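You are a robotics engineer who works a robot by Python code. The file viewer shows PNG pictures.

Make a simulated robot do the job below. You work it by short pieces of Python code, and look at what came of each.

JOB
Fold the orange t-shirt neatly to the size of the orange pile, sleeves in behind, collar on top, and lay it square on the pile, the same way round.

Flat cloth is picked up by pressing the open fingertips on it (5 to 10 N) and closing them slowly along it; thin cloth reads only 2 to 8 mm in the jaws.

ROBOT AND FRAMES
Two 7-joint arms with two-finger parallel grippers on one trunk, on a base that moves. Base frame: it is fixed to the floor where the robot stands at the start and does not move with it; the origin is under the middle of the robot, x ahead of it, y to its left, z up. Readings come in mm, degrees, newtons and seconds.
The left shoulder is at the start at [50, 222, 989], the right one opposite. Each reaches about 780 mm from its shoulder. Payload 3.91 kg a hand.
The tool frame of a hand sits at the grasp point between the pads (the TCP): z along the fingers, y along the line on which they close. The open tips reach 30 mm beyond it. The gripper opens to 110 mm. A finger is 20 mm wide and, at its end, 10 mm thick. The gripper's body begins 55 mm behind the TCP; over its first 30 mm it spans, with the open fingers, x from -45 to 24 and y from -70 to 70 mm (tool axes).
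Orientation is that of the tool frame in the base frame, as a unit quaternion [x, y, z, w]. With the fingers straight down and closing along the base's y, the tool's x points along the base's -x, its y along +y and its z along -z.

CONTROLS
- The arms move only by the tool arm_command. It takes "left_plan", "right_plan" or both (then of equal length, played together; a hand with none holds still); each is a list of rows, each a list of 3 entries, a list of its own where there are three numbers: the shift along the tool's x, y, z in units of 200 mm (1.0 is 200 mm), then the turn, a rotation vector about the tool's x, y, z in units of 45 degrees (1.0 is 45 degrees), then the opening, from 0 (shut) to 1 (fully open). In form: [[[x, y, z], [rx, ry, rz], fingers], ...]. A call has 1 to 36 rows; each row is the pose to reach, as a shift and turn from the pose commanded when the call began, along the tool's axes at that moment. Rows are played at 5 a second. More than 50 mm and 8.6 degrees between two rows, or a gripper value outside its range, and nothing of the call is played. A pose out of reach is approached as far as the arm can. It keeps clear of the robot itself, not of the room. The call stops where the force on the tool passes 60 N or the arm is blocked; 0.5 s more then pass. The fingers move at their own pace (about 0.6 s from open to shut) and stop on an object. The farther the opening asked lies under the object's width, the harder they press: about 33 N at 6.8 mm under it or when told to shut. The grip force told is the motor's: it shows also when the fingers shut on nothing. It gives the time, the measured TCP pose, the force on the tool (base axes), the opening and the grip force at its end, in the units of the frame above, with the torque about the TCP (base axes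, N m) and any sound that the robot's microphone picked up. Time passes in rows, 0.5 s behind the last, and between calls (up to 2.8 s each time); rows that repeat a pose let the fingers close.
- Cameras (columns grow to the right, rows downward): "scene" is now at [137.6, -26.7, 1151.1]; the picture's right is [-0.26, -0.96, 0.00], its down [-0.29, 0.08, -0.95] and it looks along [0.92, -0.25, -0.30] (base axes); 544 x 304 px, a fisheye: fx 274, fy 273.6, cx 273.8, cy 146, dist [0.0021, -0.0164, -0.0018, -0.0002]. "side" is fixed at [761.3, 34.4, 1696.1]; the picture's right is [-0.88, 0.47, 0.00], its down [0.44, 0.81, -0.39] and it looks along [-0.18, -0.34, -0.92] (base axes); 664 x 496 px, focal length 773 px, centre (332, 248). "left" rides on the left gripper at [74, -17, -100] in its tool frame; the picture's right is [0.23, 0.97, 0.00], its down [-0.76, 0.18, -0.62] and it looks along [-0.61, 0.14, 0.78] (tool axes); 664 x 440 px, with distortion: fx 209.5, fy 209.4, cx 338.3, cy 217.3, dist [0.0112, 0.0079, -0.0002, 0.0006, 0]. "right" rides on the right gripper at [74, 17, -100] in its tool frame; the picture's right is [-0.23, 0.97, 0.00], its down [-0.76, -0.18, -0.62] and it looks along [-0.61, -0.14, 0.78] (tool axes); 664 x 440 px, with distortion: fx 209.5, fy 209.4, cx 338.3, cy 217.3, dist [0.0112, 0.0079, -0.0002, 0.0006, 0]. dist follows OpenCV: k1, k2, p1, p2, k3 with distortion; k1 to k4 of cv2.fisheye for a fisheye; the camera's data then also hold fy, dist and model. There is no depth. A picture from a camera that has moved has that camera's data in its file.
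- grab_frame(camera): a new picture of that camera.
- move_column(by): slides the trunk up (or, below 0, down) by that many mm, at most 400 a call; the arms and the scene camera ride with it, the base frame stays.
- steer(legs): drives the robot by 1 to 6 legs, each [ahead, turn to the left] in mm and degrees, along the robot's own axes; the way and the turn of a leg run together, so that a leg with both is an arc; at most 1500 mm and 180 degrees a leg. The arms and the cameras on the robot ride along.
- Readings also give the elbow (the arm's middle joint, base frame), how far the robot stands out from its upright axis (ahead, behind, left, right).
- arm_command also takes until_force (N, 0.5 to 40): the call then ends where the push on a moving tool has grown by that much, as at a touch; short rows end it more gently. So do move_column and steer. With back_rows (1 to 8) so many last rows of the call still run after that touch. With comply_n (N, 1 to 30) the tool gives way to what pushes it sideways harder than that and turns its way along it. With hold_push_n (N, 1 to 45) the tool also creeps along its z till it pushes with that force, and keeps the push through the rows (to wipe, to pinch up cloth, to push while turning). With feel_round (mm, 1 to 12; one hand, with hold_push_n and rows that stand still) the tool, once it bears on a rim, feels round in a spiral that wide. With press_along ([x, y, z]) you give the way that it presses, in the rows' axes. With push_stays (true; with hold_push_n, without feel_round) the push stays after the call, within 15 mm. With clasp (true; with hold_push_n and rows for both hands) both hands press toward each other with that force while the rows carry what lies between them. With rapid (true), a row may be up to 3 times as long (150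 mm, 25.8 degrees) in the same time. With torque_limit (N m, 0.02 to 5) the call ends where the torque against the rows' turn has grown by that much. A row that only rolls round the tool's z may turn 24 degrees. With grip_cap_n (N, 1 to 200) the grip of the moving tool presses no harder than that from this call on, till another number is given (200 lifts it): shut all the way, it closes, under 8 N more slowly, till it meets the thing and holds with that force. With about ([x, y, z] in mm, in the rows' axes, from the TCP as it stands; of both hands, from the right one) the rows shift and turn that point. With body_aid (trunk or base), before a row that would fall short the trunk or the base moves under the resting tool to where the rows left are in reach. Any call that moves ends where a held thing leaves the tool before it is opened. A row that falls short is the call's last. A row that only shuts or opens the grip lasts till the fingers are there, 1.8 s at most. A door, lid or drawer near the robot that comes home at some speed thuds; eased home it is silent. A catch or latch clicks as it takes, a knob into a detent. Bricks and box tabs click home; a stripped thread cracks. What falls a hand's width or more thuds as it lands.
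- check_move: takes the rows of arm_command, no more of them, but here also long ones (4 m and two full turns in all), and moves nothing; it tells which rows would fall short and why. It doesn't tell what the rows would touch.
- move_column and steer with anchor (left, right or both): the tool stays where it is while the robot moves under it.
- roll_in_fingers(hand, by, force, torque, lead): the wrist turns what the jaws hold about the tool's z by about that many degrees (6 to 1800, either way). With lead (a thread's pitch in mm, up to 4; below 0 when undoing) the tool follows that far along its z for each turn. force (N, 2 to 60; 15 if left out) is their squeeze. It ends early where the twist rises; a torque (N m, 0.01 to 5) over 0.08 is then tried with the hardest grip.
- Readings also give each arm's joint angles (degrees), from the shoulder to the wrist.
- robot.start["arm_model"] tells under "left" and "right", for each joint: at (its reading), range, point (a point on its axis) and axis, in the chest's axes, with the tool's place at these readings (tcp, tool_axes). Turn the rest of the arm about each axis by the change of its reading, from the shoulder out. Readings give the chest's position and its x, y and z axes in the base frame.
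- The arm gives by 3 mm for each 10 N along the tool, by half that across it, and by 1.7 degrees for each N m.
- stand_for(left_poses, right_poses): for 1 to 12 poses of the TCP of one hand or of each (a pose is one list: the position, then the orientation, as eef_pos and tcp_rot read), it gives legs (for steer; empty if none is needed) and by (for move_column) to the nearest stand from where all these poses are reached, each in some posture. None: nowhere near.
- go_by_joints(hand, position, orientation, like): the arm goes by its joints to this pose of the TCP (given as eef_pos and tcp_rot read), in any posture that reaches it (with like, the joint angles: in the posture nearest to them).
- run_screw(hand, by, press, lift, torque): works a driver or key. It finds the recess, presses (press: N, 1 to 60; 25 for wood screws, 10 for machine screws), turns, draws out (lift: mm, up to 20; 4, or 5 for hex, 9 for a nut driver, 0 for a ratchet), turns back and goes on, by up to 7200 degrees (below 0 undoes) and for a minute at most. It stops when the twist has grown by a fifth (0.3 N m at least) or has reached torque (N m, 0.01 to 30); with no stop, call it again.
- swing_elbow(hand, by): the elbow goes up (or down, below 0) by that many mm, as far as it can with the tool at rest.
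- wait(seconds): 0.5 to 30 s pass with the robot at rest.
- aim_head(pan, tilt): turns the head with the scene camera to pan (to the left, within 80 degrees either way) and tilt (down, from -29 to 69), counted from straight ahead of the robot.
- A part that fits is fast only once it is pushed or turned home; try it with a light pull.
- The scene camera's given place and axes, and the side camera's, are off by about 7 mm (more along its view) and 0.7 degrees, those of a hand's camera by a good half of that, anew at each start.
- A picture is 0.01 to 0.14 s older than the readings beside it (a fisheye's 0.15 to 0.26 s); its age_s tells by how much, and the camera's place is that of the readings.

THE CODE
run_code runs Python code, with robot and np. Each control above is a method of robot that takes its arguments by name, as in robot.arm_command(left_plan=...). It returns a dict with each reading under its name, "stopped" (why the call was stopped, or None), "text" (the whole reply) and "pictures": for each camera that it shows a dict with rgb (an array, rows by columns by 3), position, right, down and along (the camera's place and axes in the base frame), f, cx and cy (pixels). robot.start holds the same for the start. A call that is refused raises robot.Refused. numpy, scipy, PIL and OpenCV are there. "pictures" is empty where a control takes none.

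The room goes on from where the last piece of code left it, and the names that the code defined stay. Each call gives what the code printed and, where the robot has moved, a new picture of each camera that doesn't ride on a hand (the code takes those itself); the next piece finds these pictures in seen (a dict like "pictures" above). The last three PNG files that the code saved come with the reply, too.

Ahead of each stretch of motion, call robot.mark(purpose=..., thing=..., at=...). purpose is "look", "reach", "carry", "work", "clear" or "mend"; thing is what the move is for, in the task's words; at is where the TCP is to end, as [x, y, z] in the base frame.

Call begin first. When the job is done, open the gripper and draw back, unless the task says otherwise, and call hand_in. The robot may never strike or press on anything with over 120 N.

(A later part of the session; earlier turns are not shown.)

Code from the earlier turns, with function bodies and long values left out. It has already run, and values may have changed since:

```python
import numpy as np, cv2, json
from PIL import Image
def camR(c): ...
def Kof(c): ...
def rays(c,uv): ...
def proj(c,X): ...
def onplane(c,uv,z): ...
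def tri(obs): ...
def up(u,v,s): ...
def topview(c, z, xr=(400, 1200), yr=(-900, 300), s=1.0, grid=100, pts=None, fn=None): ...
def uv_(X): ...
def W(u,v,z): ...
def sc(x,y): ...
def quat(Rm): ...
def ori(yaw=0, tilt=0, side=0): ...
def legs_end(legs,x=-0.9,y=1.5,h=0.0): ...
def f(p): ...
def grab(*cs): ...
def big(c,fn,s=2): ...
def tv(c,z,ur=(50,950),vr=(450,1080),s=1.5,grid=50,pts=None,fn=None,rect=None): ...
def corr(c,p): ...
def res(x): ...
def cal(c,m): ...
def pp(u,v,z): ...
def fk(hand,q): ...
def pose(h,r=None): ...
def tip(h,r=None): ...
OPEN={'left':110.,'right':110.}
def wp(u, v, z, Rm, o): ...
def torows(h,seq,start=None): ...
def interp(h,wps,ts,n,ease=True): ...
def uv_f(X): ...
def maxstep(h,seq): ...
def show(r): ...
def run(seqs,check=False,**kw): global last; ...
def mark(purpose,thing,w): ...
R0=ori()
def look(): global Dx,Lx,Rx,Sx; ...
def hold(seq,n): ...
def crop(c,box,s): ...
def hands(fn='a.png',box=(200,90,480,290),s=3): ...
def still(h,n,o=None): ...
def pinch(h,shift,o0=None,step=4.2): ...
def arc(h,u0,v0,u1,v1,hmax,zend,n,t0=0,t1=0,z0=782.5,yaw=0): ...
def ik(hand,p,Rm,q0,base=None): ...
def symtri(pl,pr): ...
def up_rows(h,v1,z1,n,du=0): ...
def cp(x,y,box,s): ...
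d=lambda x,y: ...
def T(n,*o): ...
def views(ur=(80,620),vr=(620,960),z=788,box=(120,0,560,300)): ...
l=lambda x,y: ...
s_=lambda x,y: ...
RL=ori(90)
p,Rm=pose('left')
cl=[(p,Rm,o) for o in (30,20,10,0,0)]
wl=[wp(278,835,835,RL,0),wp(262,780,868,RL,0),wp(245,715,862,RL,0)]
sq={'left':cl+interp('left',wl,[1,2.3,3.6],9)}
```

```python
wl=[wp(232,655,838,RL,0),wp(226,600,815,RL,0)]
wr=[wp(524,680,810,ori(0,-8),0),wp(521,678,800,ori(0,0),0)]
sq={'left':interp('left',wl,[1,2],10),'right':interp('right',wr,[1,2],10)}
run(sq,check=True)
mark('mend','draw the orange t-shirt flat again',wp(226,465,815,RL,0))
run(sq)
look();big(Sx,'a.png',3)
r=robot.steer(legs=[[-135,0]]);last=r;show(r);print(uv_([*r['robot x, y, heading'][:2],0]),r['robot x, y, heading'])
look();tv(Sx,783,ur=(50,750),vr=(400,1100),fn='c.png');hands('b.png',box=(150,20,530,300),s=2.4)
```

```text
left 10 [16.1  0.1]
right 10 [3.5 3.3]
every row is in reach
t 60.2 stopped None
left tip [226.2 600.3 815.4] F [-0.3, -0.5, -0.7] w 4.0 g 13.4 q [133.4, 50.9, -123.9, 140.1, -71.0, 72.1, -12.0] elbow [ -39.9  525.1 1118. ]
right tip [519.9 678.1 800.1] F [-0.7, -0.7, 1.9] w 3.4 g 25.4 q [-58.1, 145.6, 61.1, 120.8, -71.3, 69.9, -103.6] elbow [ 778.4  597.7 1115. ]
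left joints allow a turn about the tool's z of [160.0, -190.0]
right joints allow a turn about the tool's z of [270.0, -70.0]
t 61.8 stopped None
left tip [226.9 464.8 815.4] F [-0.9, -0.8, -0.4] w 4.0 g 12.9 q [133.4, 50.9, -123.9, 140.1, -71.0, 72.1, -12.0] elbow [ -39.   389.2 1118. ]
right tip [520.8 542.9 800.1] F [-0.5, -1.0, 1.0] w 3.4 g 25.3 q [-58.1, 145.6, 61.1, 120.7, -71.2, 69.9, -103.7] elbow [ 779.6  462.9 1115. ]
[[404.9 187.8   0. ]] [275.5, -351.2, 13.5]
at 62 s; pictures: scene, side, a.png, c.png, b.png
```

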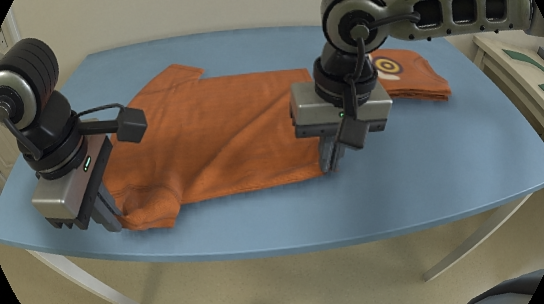

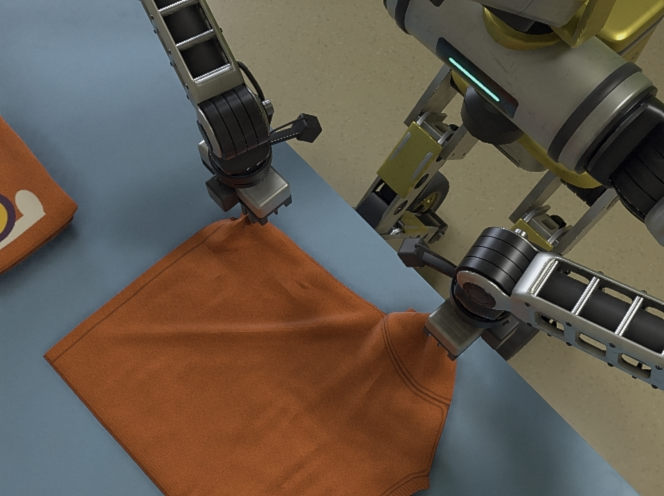

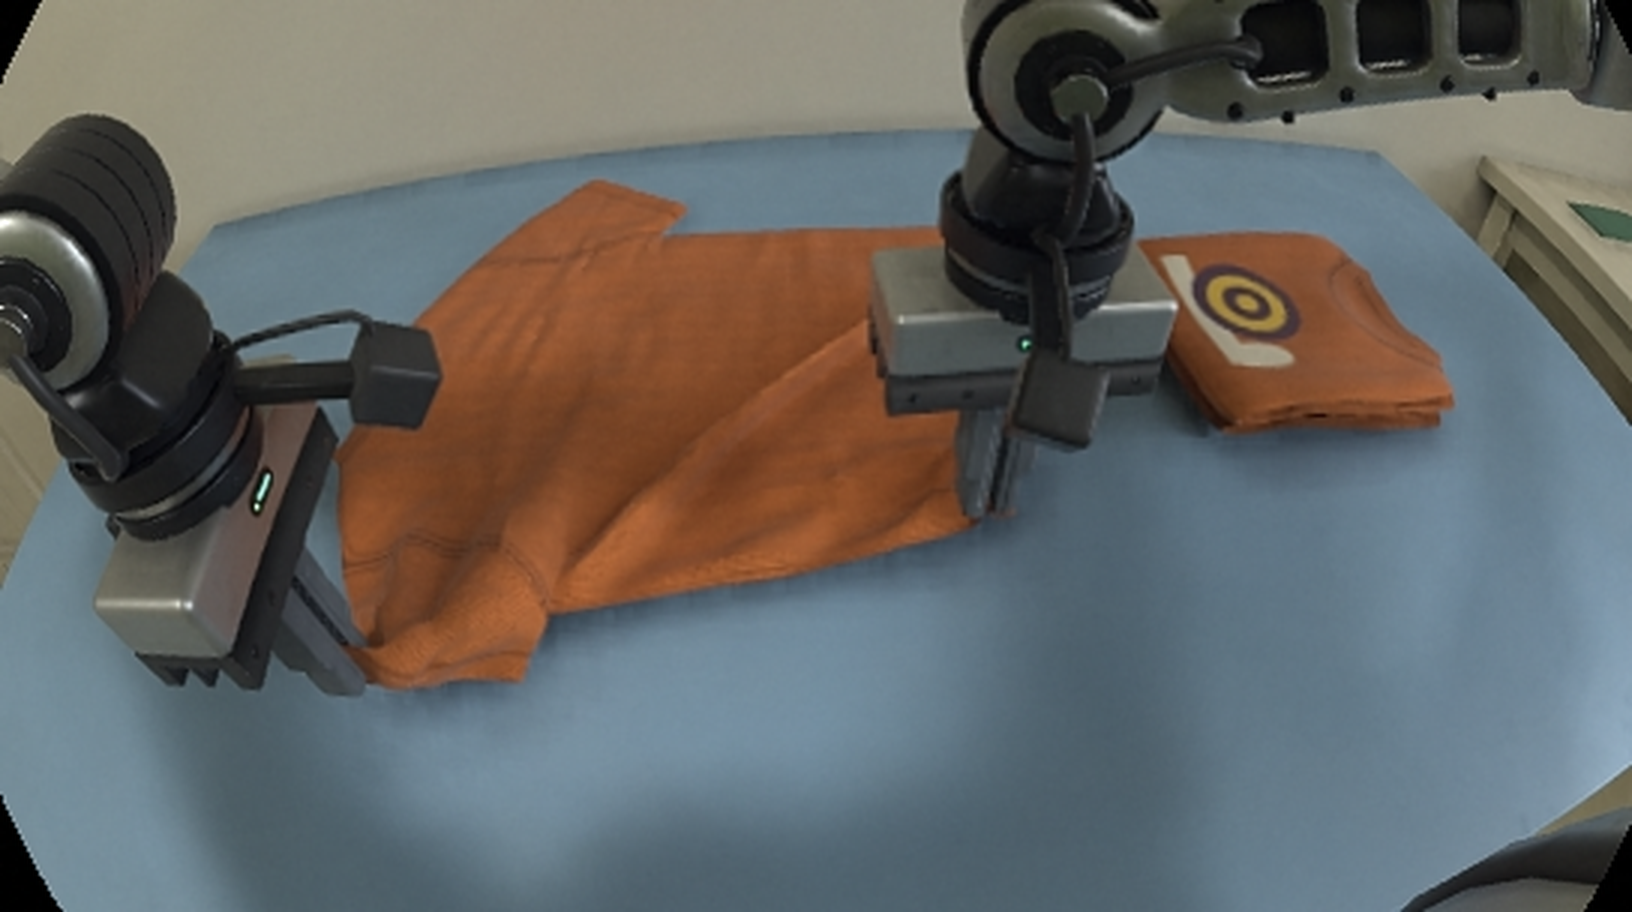

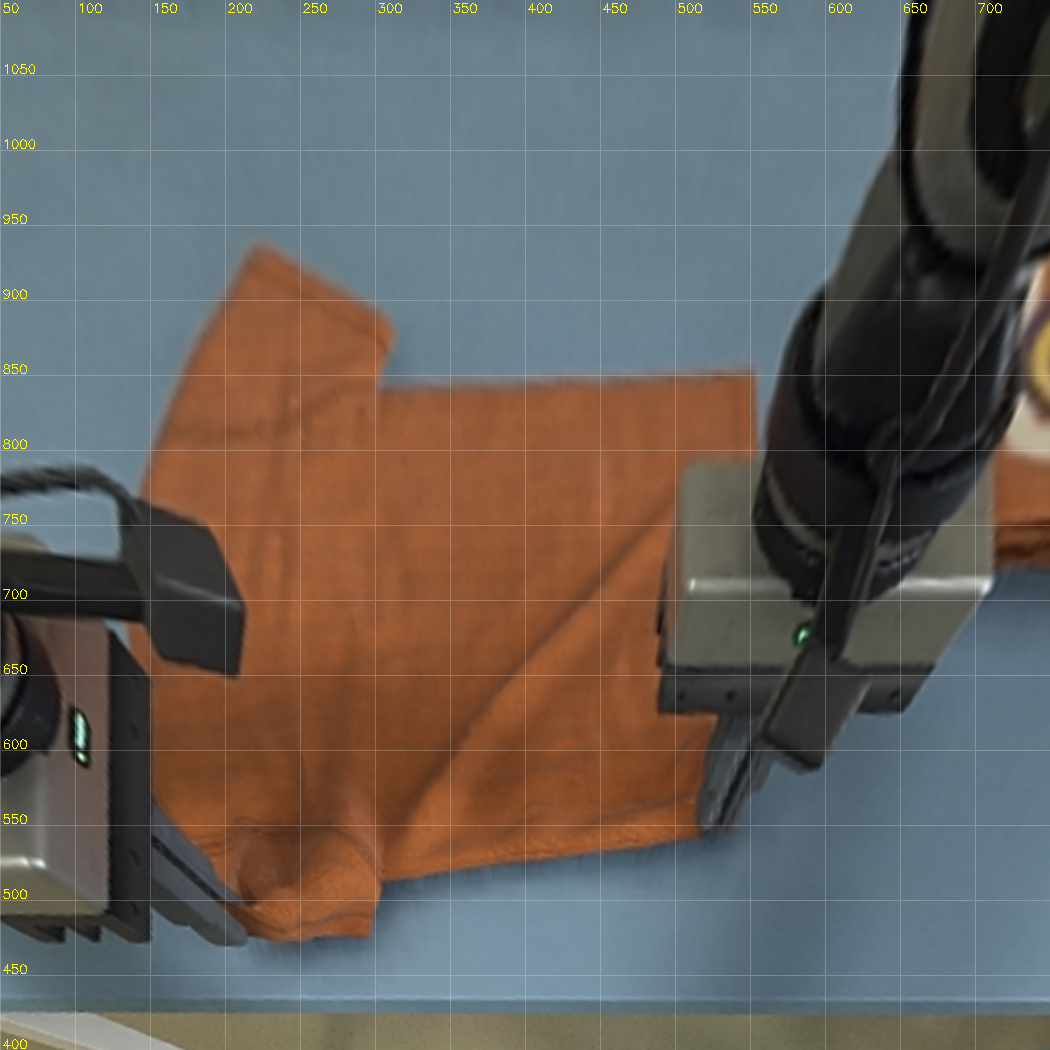

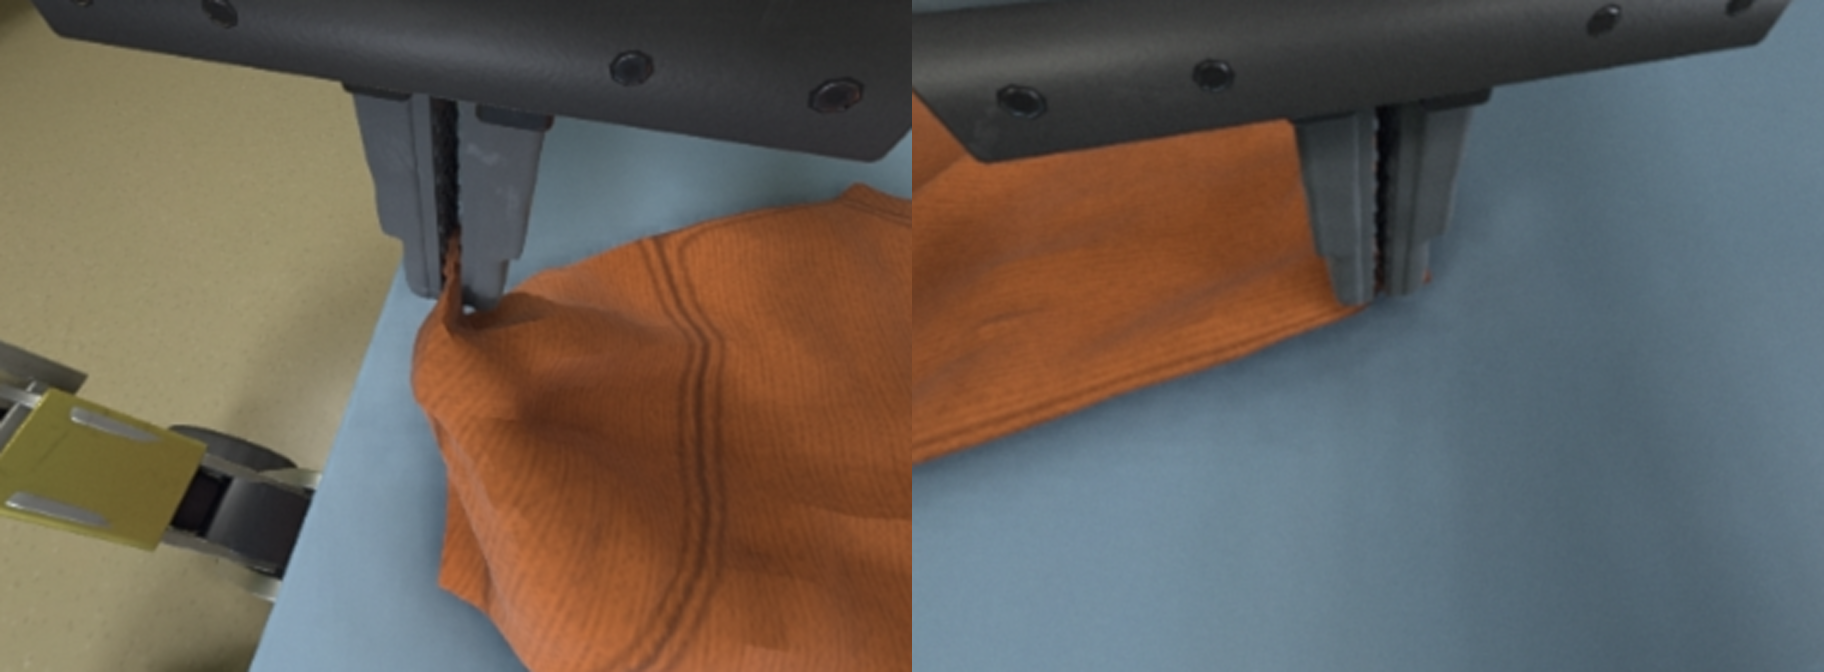

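```python
wr=[wp(522,524,794,R0,0),wp(521,519,786,R0,0)]
wl=[wp(224,466,812,RL,0),wp(222,468,809,RL,0)]
sq={'left':interp('left',wl,[1,2],5),'right':interp('right',wr,[1,2],5)}
run(sq,check=True)
mark('mend','draw the orange t-shirt flat again',wr[-1])
run(sq)
look();tv(Sx,783,ur=(80,620),vr=(420,960),s=2,grid=20,fn='c.png');tv(Dx,783,ur=(80,620),vr=(420,960),s=2,grid=20,fn='b.png');hands('a.png',box=(150,20,530,300),s=2.4)
```

```text
left 5 [2.2 0.1]
right 5 [9.3 0.3]
every row is in reach
t 63.2 stopped None
left tip [222.2 467.5 809. ] F [-0.1, -1.1, 0.4] w 4.0 g 13.5 q [132.5, 51.7, -125.0, 139.8, -72.7, 71.9, -12.8] elbow [ -42.3  388.  1113. ]
right tip [520.6 518.1 786.3] F [0.1, -1.0, 1.8] w 3.4 g 25.5 q [-58.0, 145.0, 59.5, 126.5, -74.1, 66.8, -98.7] elbow [ 782.1  460.2 1114. ]
left joints allow a turn about the tool's z of [160.0, -190.0]
right joints allow a turn about the tool's z of [270.0, -70.0]
at 63 s; pictures: scene, side, c.png, b.png, a.png
```

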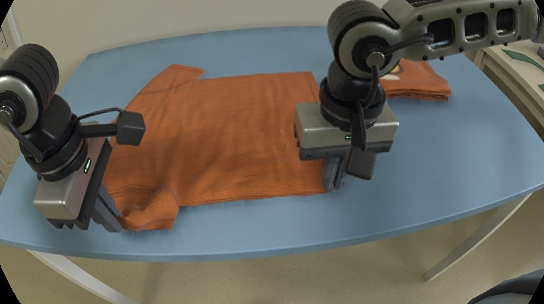

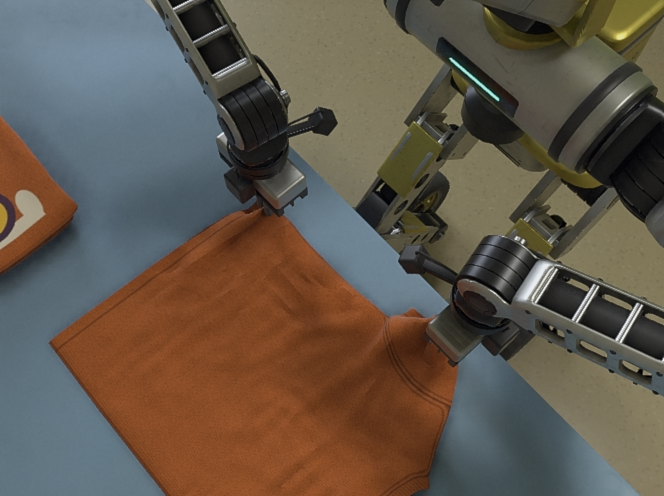

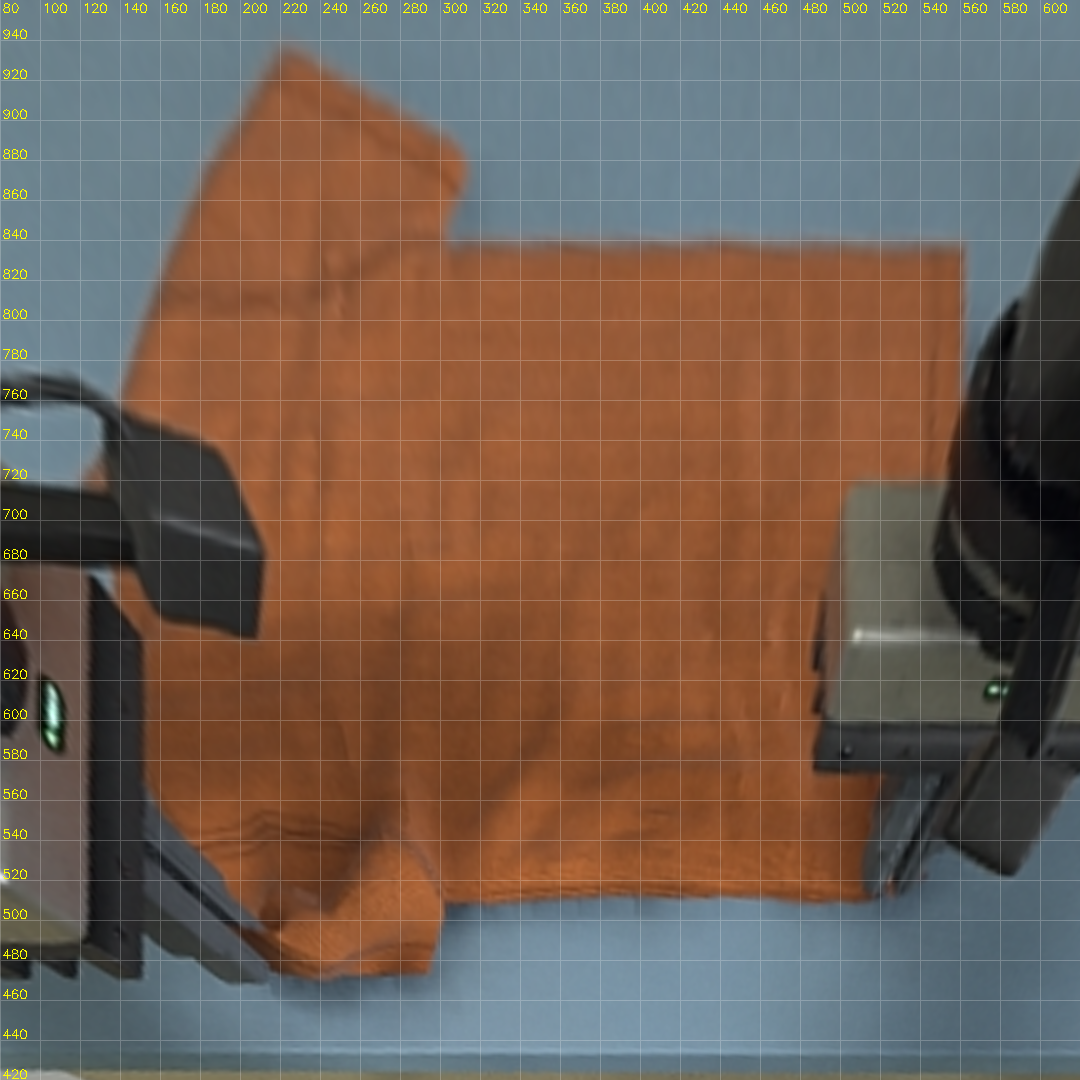

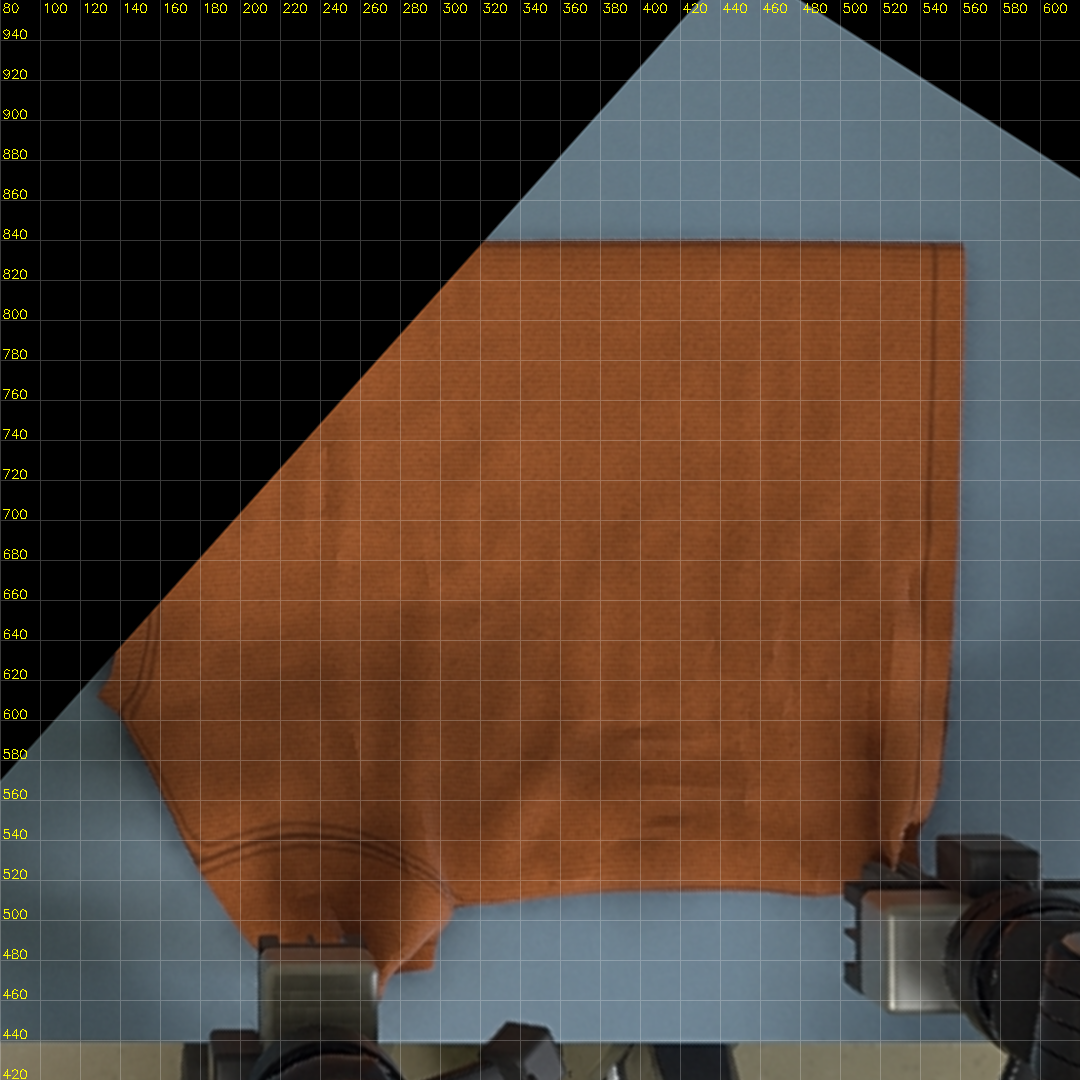

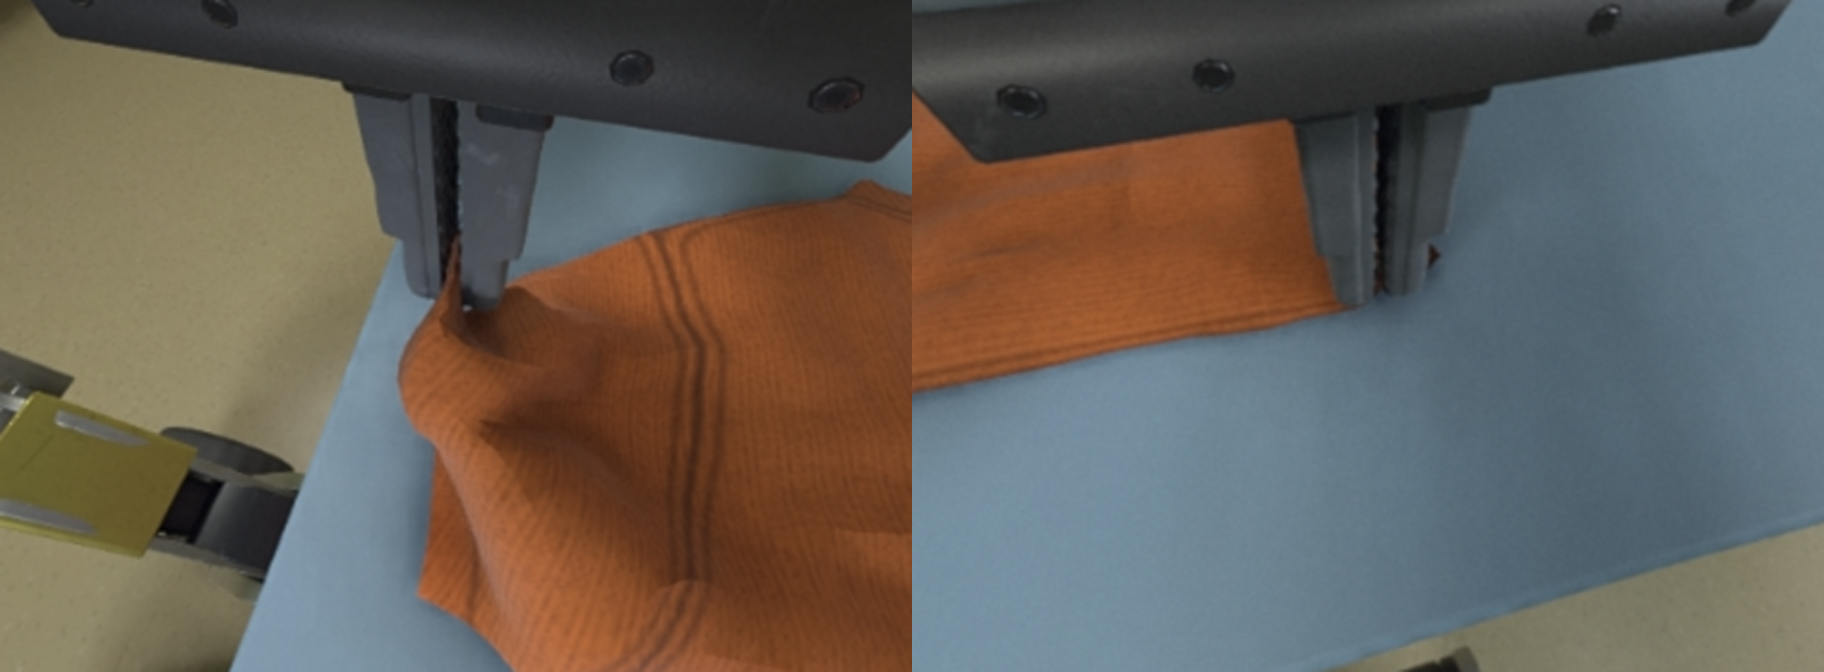

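```python
sq=[wp(520.5,518,783,R0,0),wp(520.5,518,781.3,R0,0)]
for o in (9,15,22,29,36,42): sq.append(wp(520.5+(o-3.5)/2,518,781.3,R0,o))
sq+=[wp(540,518,790,R0,42),wp(543,518,815,R0,42),wp(550,520,850,R0,42),wp(560,524,890,R0,42),wp(570,528,920,R0,42),wp(574,530,930,R0,42)]
run({'right':sq},check=True)
mark('clear','near hem corner of the orange t-shirt',sq[-1])
run({'right':sq})
look();tv(Dx,783,ur=(380,620),vr=(440,700),s=4,grid=20,fn='b.png');hands('a.png',box=(150,20,530,300),s=2.4)
RR=ori(-90)
for q0 in ([125,40,125,120,70,70,0],[125,40,-125,120,-70,70,0],[125,40,-125,120,70,-70,0]):
    q,e=ik('right',*wp(555,535,900,RR,0)[:2],q0);print(np.round(q),e,uv_(np.array(last['chest position'])+np.array(last['chest axes']).T@fk('right',q)[2][3]))
```

```text
right 14 [41.4  0.3]
every row is in reach
t 67.1 stopped None
left tip [222.3 467.5 809.1] F [-0.2, -0.9, 0.3] w 4.0 g 13.1 q [132.5, 51.7, -125.0, 139.9, -72.7, 71.9, -12.8] elbow [ -42.3  388.  1114. ]
right tip [573.7 531.2 929.4] F [-1.9, -0.4, 1.3] w 41.8 g 0.0 q [-41.6, 134.1, 67.0, 117.8, -55.4, 87.9, -114.8] elbow [ 826.7  392.2 1148. ]
right joints allow a turn about the tool's z of [300.0, -60.0]
[161. -22. 146. 142.  77.  60. 171.] 148.2683872121551 [[ 522.8  345.2 1247.3]]
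[ 134.   43. -113.  119.  -59.   83.  -22.] 0.00010475672520942102 [[ 815.1  412.  1143. ]]
[ 159.   26. -145.  119.  143.  -63.  139.] 0.00045845903176560575 [[ 745.4  352.9 1237.9]]
at 67 s; pictures: scene, side, b.png, a.png
```

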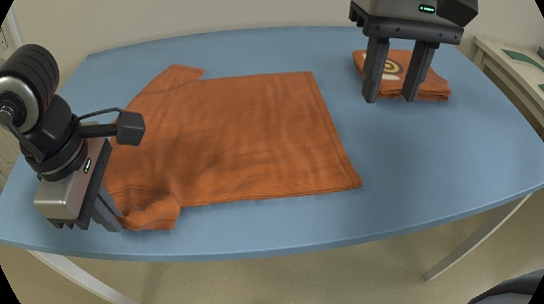

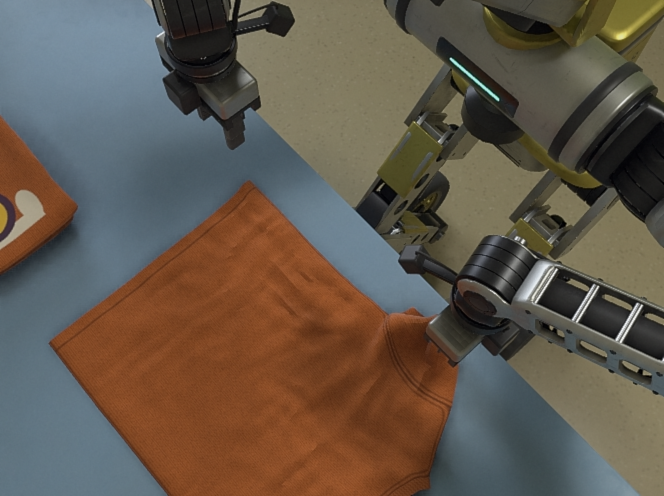

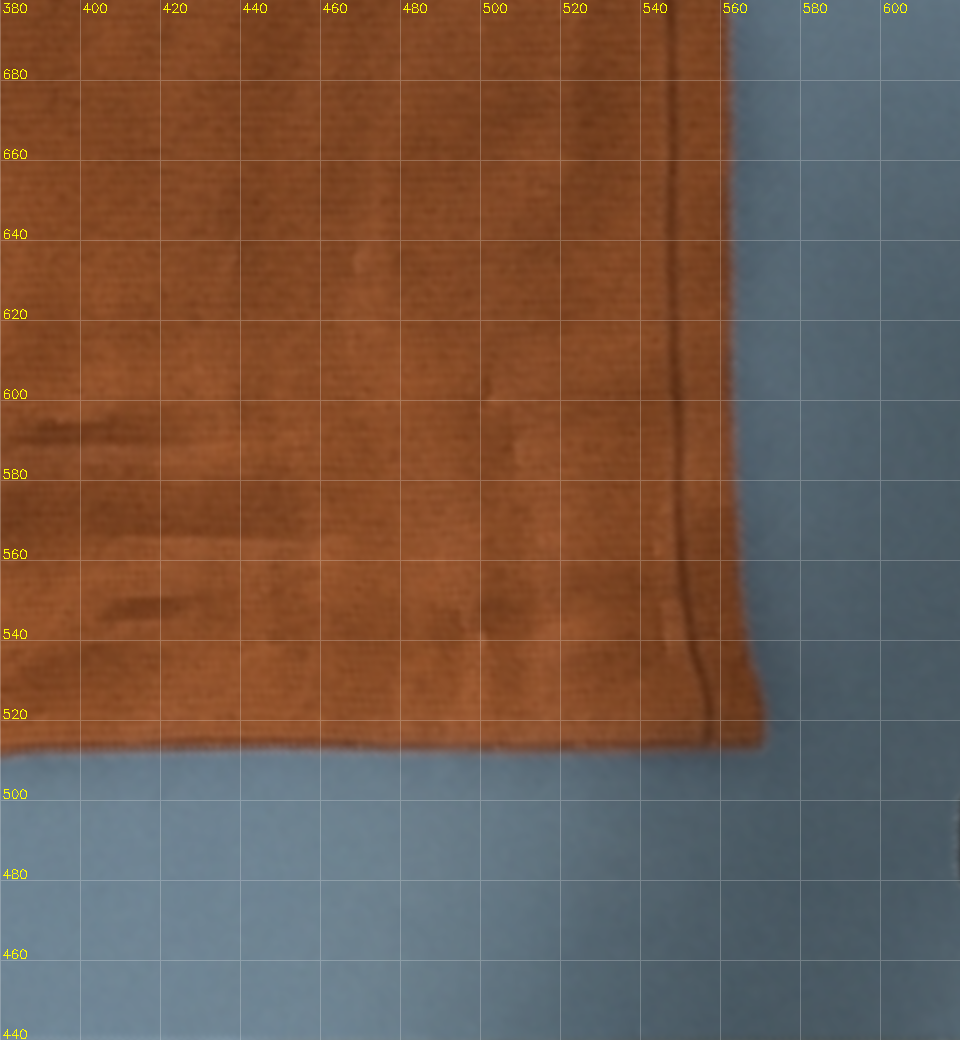

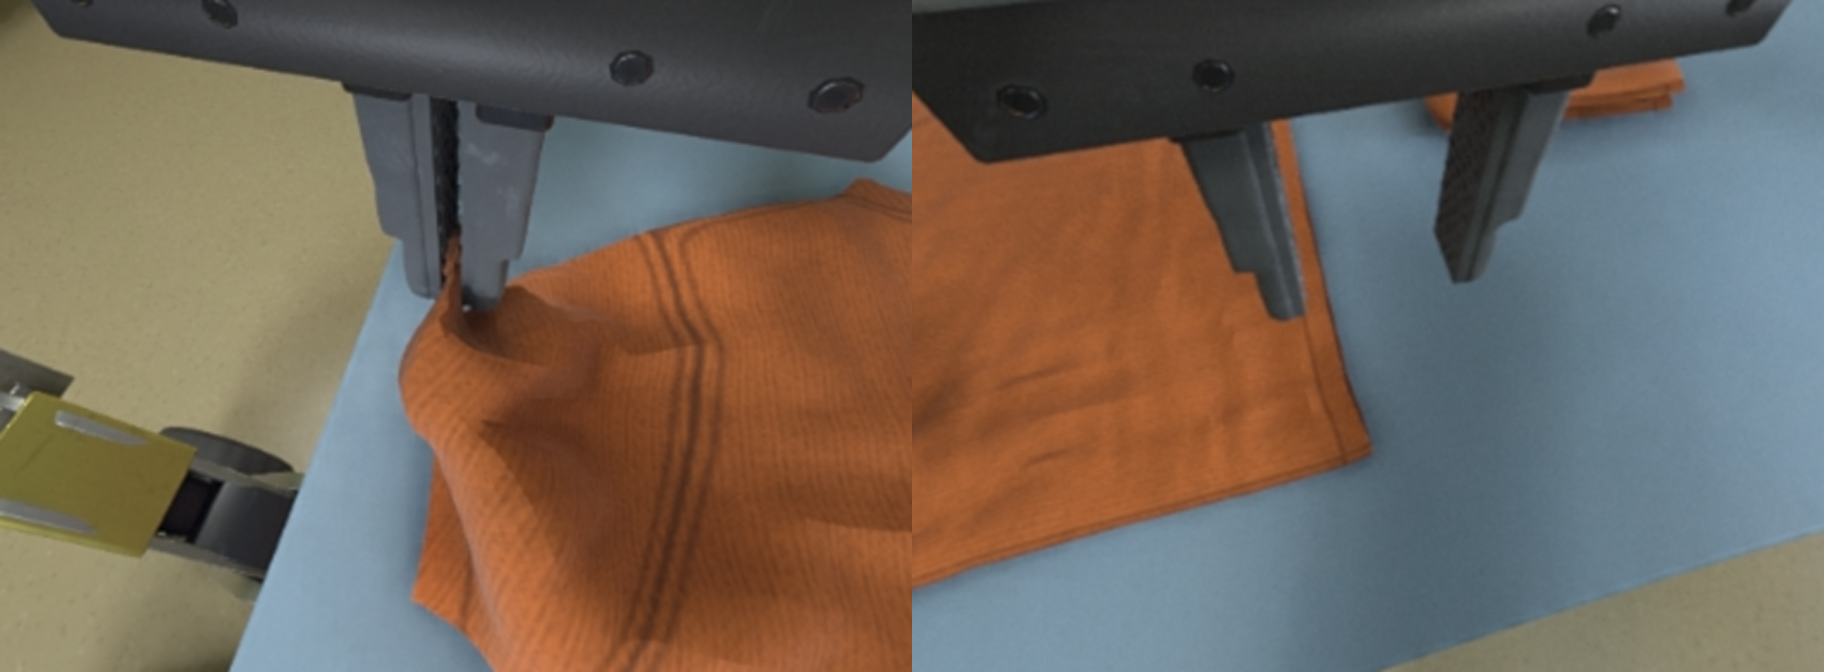

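```python
sq=[wp(216,465,804,RL,0),wp(208,461,799,RL,0),wp(205,458,797,RL,0),wp(205,451,797,RL,18),wp(205,444,797,RL,34),wp(205,442,803,RL,34),wp(208,446,825,RL,34),wp(214,452,850,RL,34),wp(218,455,862,RL,34)]
run({'left':sq},check=True)
mark('mend','near sleeve of the orange t-shirt',sq[-1])
run({'left':sq})
w=wp(560,531,895,RR,42)
mark('reach','near hem corner of the orange t-shirt',w)
r=robot.go_by_joints(hand='right',position=[float(a) for a in w[0]],orientation=[float(a) for a in quat(RR)],like=[134,43,-113,119,-59,83,-22]);last=r;show(r)
look();tv(Sx,783,ur=(80,620),vr=(380,960),s=2,grid=20,fn='c.png');tv(Lx,783,ur=(140,380),vr=(380,640),s=4,grid=20,fn='b.png');hands('a.png',box=(150,0,530,300),s=2.4)
```

```text
left 9 [26.4  0.3]
left hand would fall short: row 5, 6 (row 5: joint 4 at its end (1 is at the shoulder); short by 9.0 mm and 0.0 degrees; another posture of the arm reaches the last pose; with body_aid the robot looks for a place from which the rows are in reach)
t 68.4 stopped None
left tip [204.7 453.4 797.2] F [0.7, 0.1, -0.8] w 34.4 g 0.1 q [129.8, 58.5, -124.5, 143.8, -77.4, 74.8, -13.1] elbow [ -63.5  372.4 1088. ]
right tip [573.7 531.1 929.4] F [-1.9, 0.0, 1.6] w 41.8 g 0.1 q [-41.6, 134.1, 67.0, 117.7, -55.4, 88.0, -114.8] elbow [ 826.7  392.2 1148. ]
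left hand out of reach, approached as far as the arm can row 5 (row 5: joint 4 at its end (1 is at the shoulder); short by 9.0 mm and 0.0 degrees)
left joints allow a turn about the tool's z of [160.0, -190.0]
t 74.6 stopped None
left tip [204.8 453.4 797.1] F [1.0, -0.2, -0.7] w 34.4 g 0.0 q [130.2, 58.2, -125.1, 143.8, -77.4, 74.4, -13.1] elbow [ -62.3  373.1 1090. ]
right tip [559.7 531.6 894.6] F [-2.0, -0.4, 0.9] w 41.8 g 0.0 q [130.5, 45.0, -110.0, 120.4, -60.9, 85.2, -20.4] elbow [ 822.7  414.7 1129. ]
at 75 s; pictures: scene, side, c.png, b.png, a.png
```

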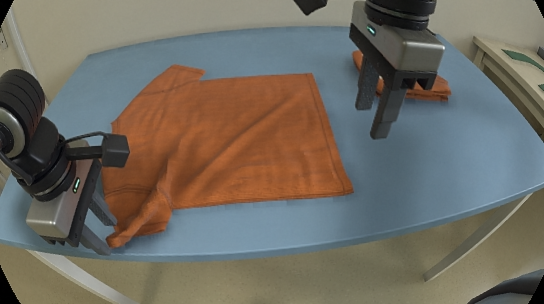

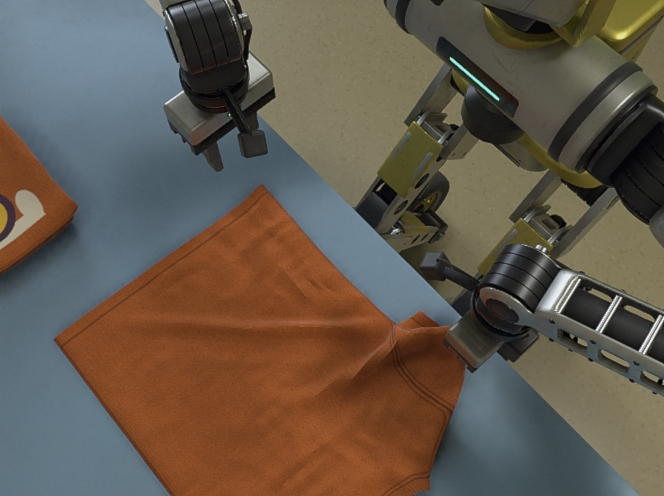

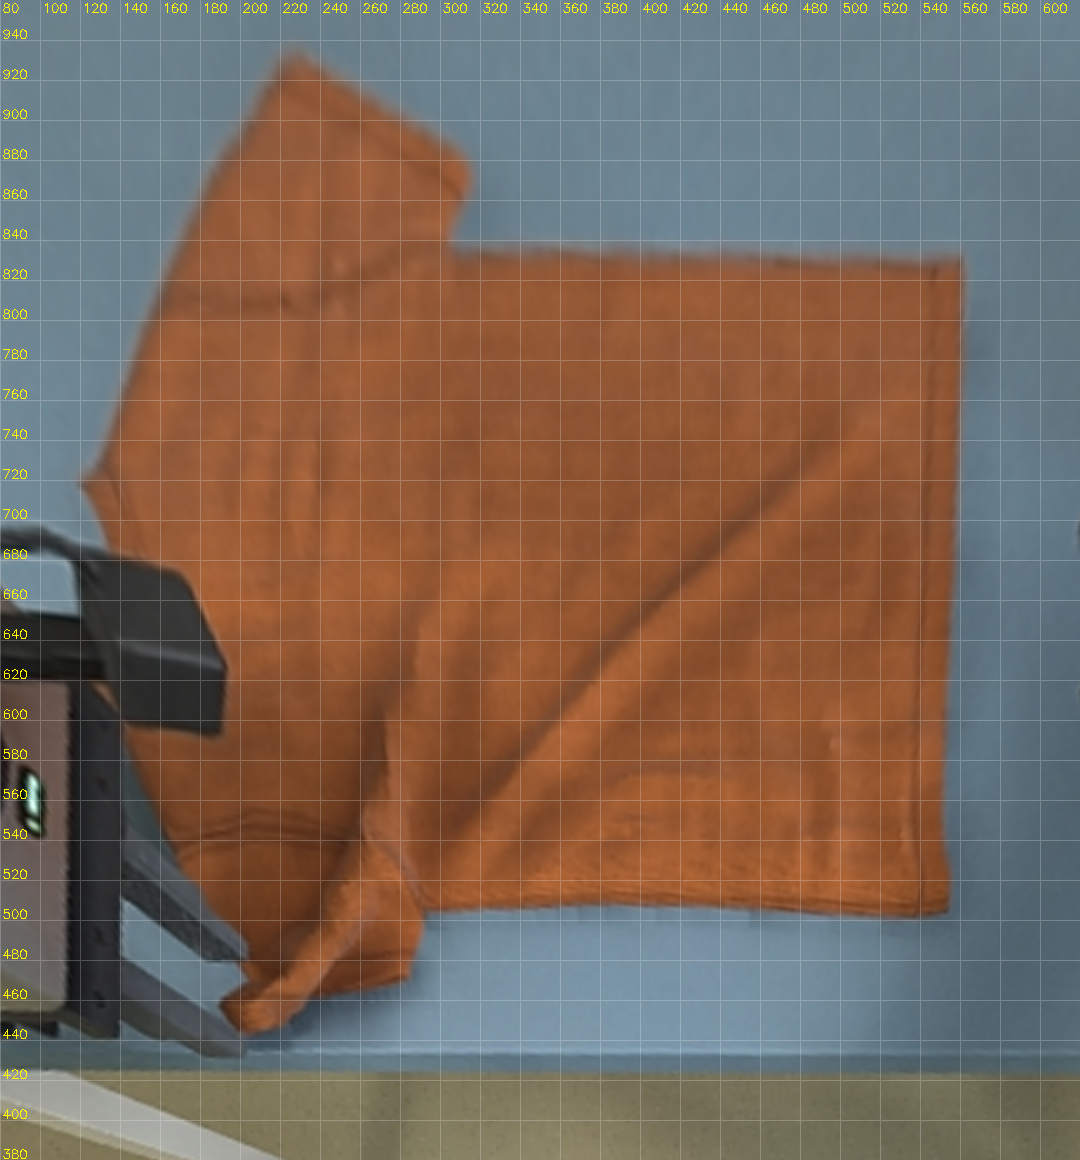

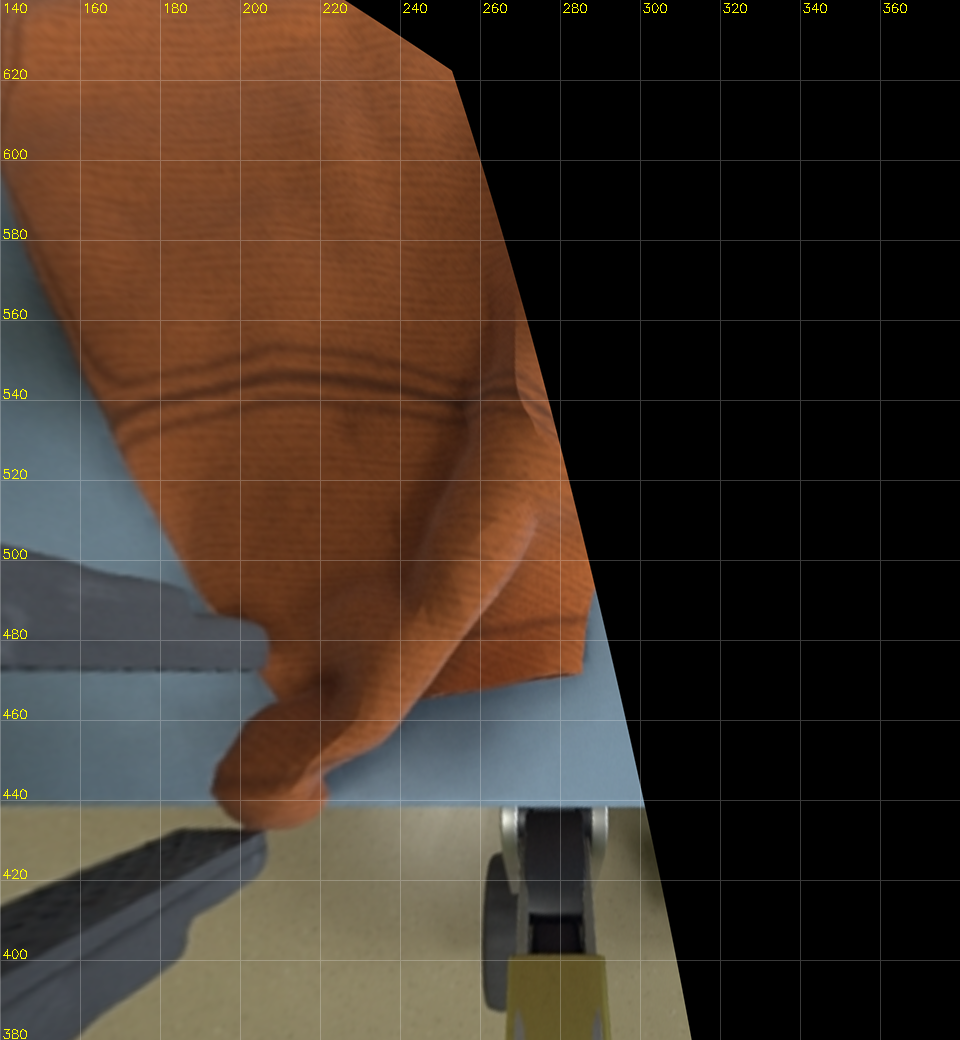

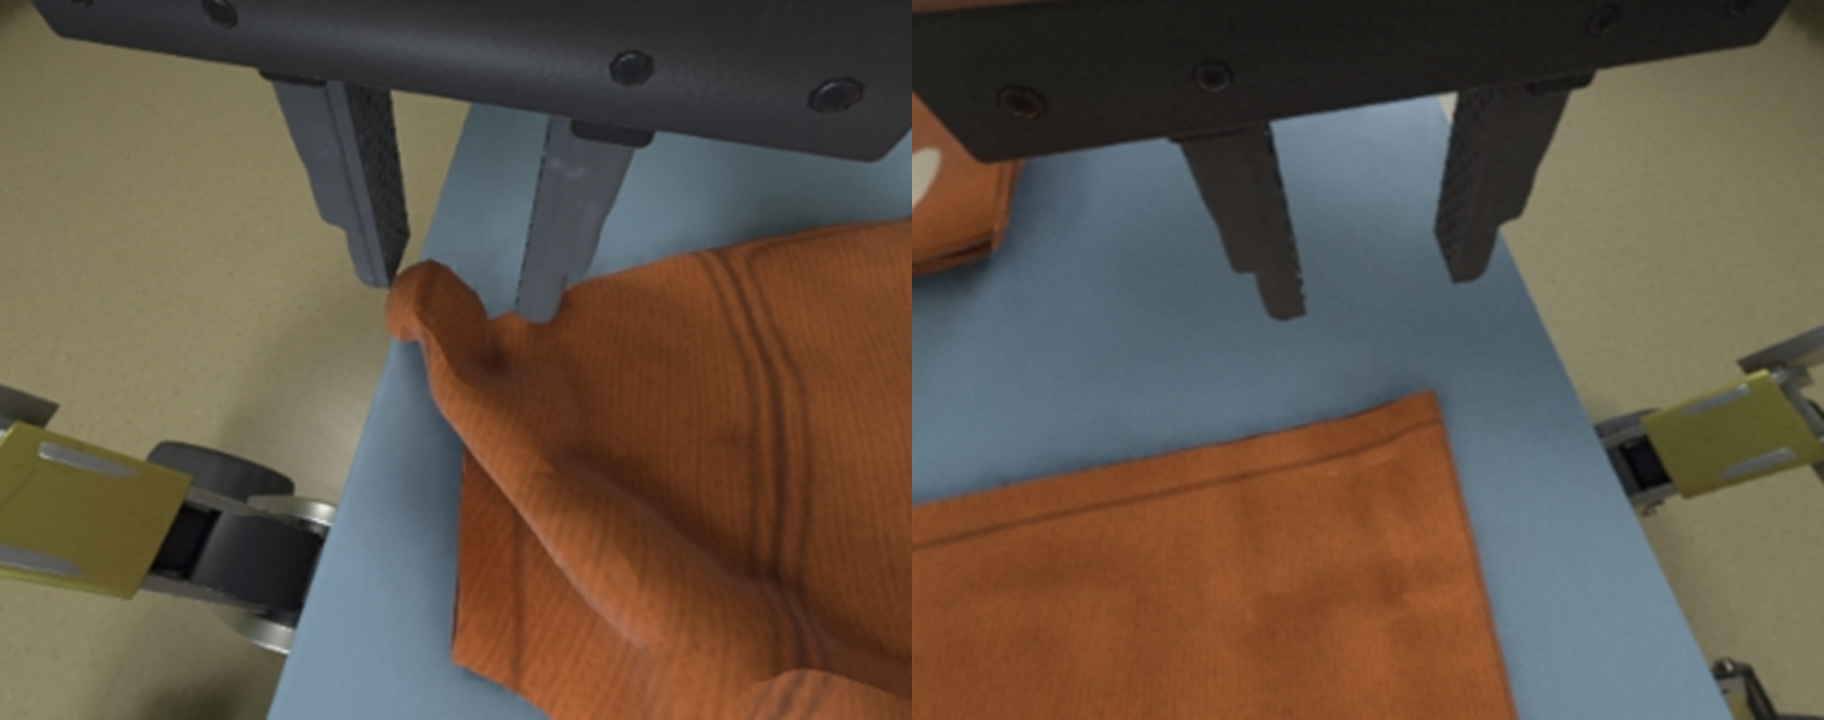

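```python
tv(Dx,783,ur=(140,380),vr=(420,640),s=4,grid=20,fn='c.png')
Ry=ori(-8)
wl=[wp(208,462,828,ori(84),40),wp(226,478,840,ori(40),50),wp(242,487,826,ori(-4),56),wp(243,487,800,Ry,56),wp(243,487,786,Ry,56)]
sq={'left':interp('left',wl,[3,9,15,17.5,19.5],20,ease=False)}
run(sq,check=True)
```

```text
left 20 [13.   7.2]
every row is in reach
at 75 s; pictures: scene, side, c.png
```

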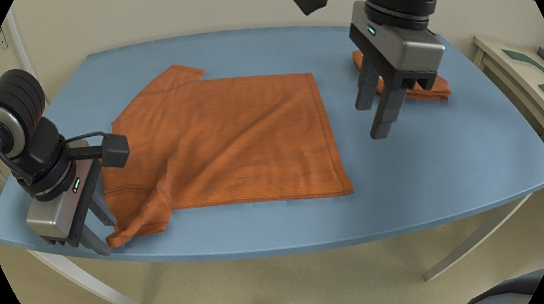

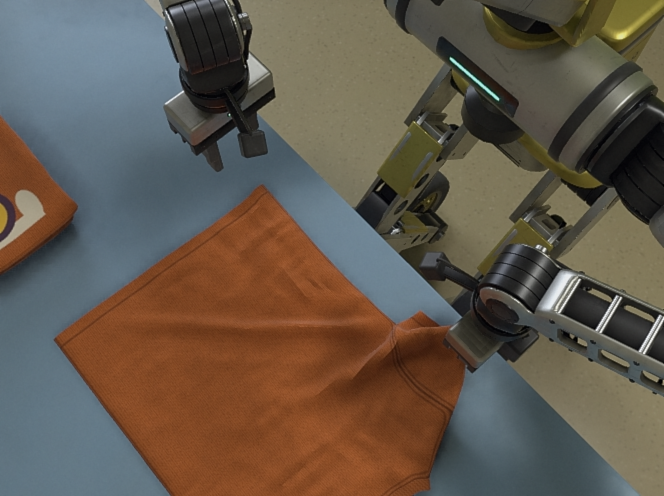

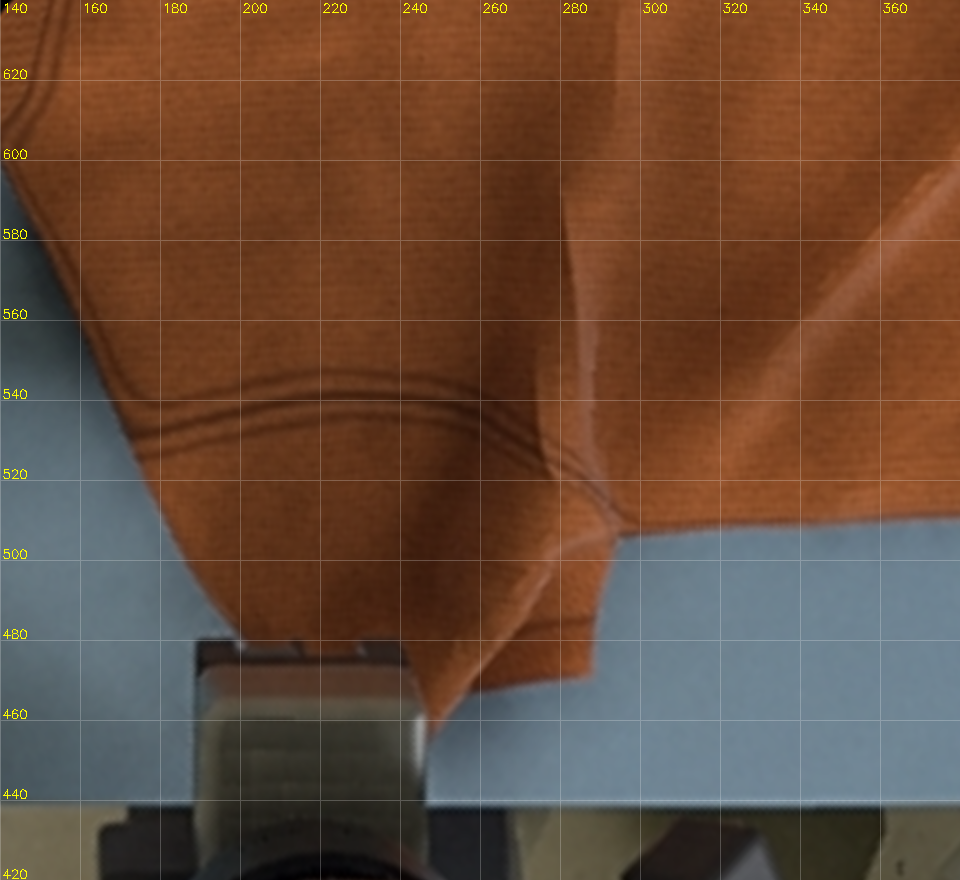

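```python
wl=[wp(208,462,828,ori(84),40),wp(226,478,840,ori(40),50),wp(244,485,826,ori(-4),58),wp(245,485,800,Ry,58),wp(245,485,786,Ry,58)]
s1=interp('left',wl,[3,9,15,17.5,19.5],20,ease=False)
s1+=[wp(245,485,782.5,Ry,58),wp(245,485,781,Ry,58)]
for o in (65,72,79,86,93,100): s1.append(wp(245+(o-58)*.14,485,781,Ry,o))
mark('mend','spread the near sleeve of the orange t-shirt',s1[-1])
run({'left':s1})
look();tv(Sx,783,ur=(80,620),vr=(380,960),s=2,grid=20,fn='c.png');tv(Lx,783,ur=(120,380),vr=(380,640),s=4,grid=20,fn='b.png');hands('a.png',box=(130,0,550,300),s=2.2)
```

```text
t 80.5 stopped None
left tip [250.4 484.8 782.8] F [-1.4, -0.4, 3.4] w 99.7 g 0.0 q [115.9, 47.1, -113.9, 136.0, -81.1, 74.8, -104.2] elbow [ -24.5  433.1 1076. ]
right tip [559.6 531.2 894.6] F [-1.5, -0.1, 0.8] w 41.8 g 0.0 q [130.5, 45.0, -109.9, 120.4, -60.8, 85.3, -20.4] elbow [ 823.7  414.5 1129. ]
left joints allow a turn about the tool's z of [60.0, -280.0]
at 81 s; pictures: scene, side, c.png, b.png, a.png
```

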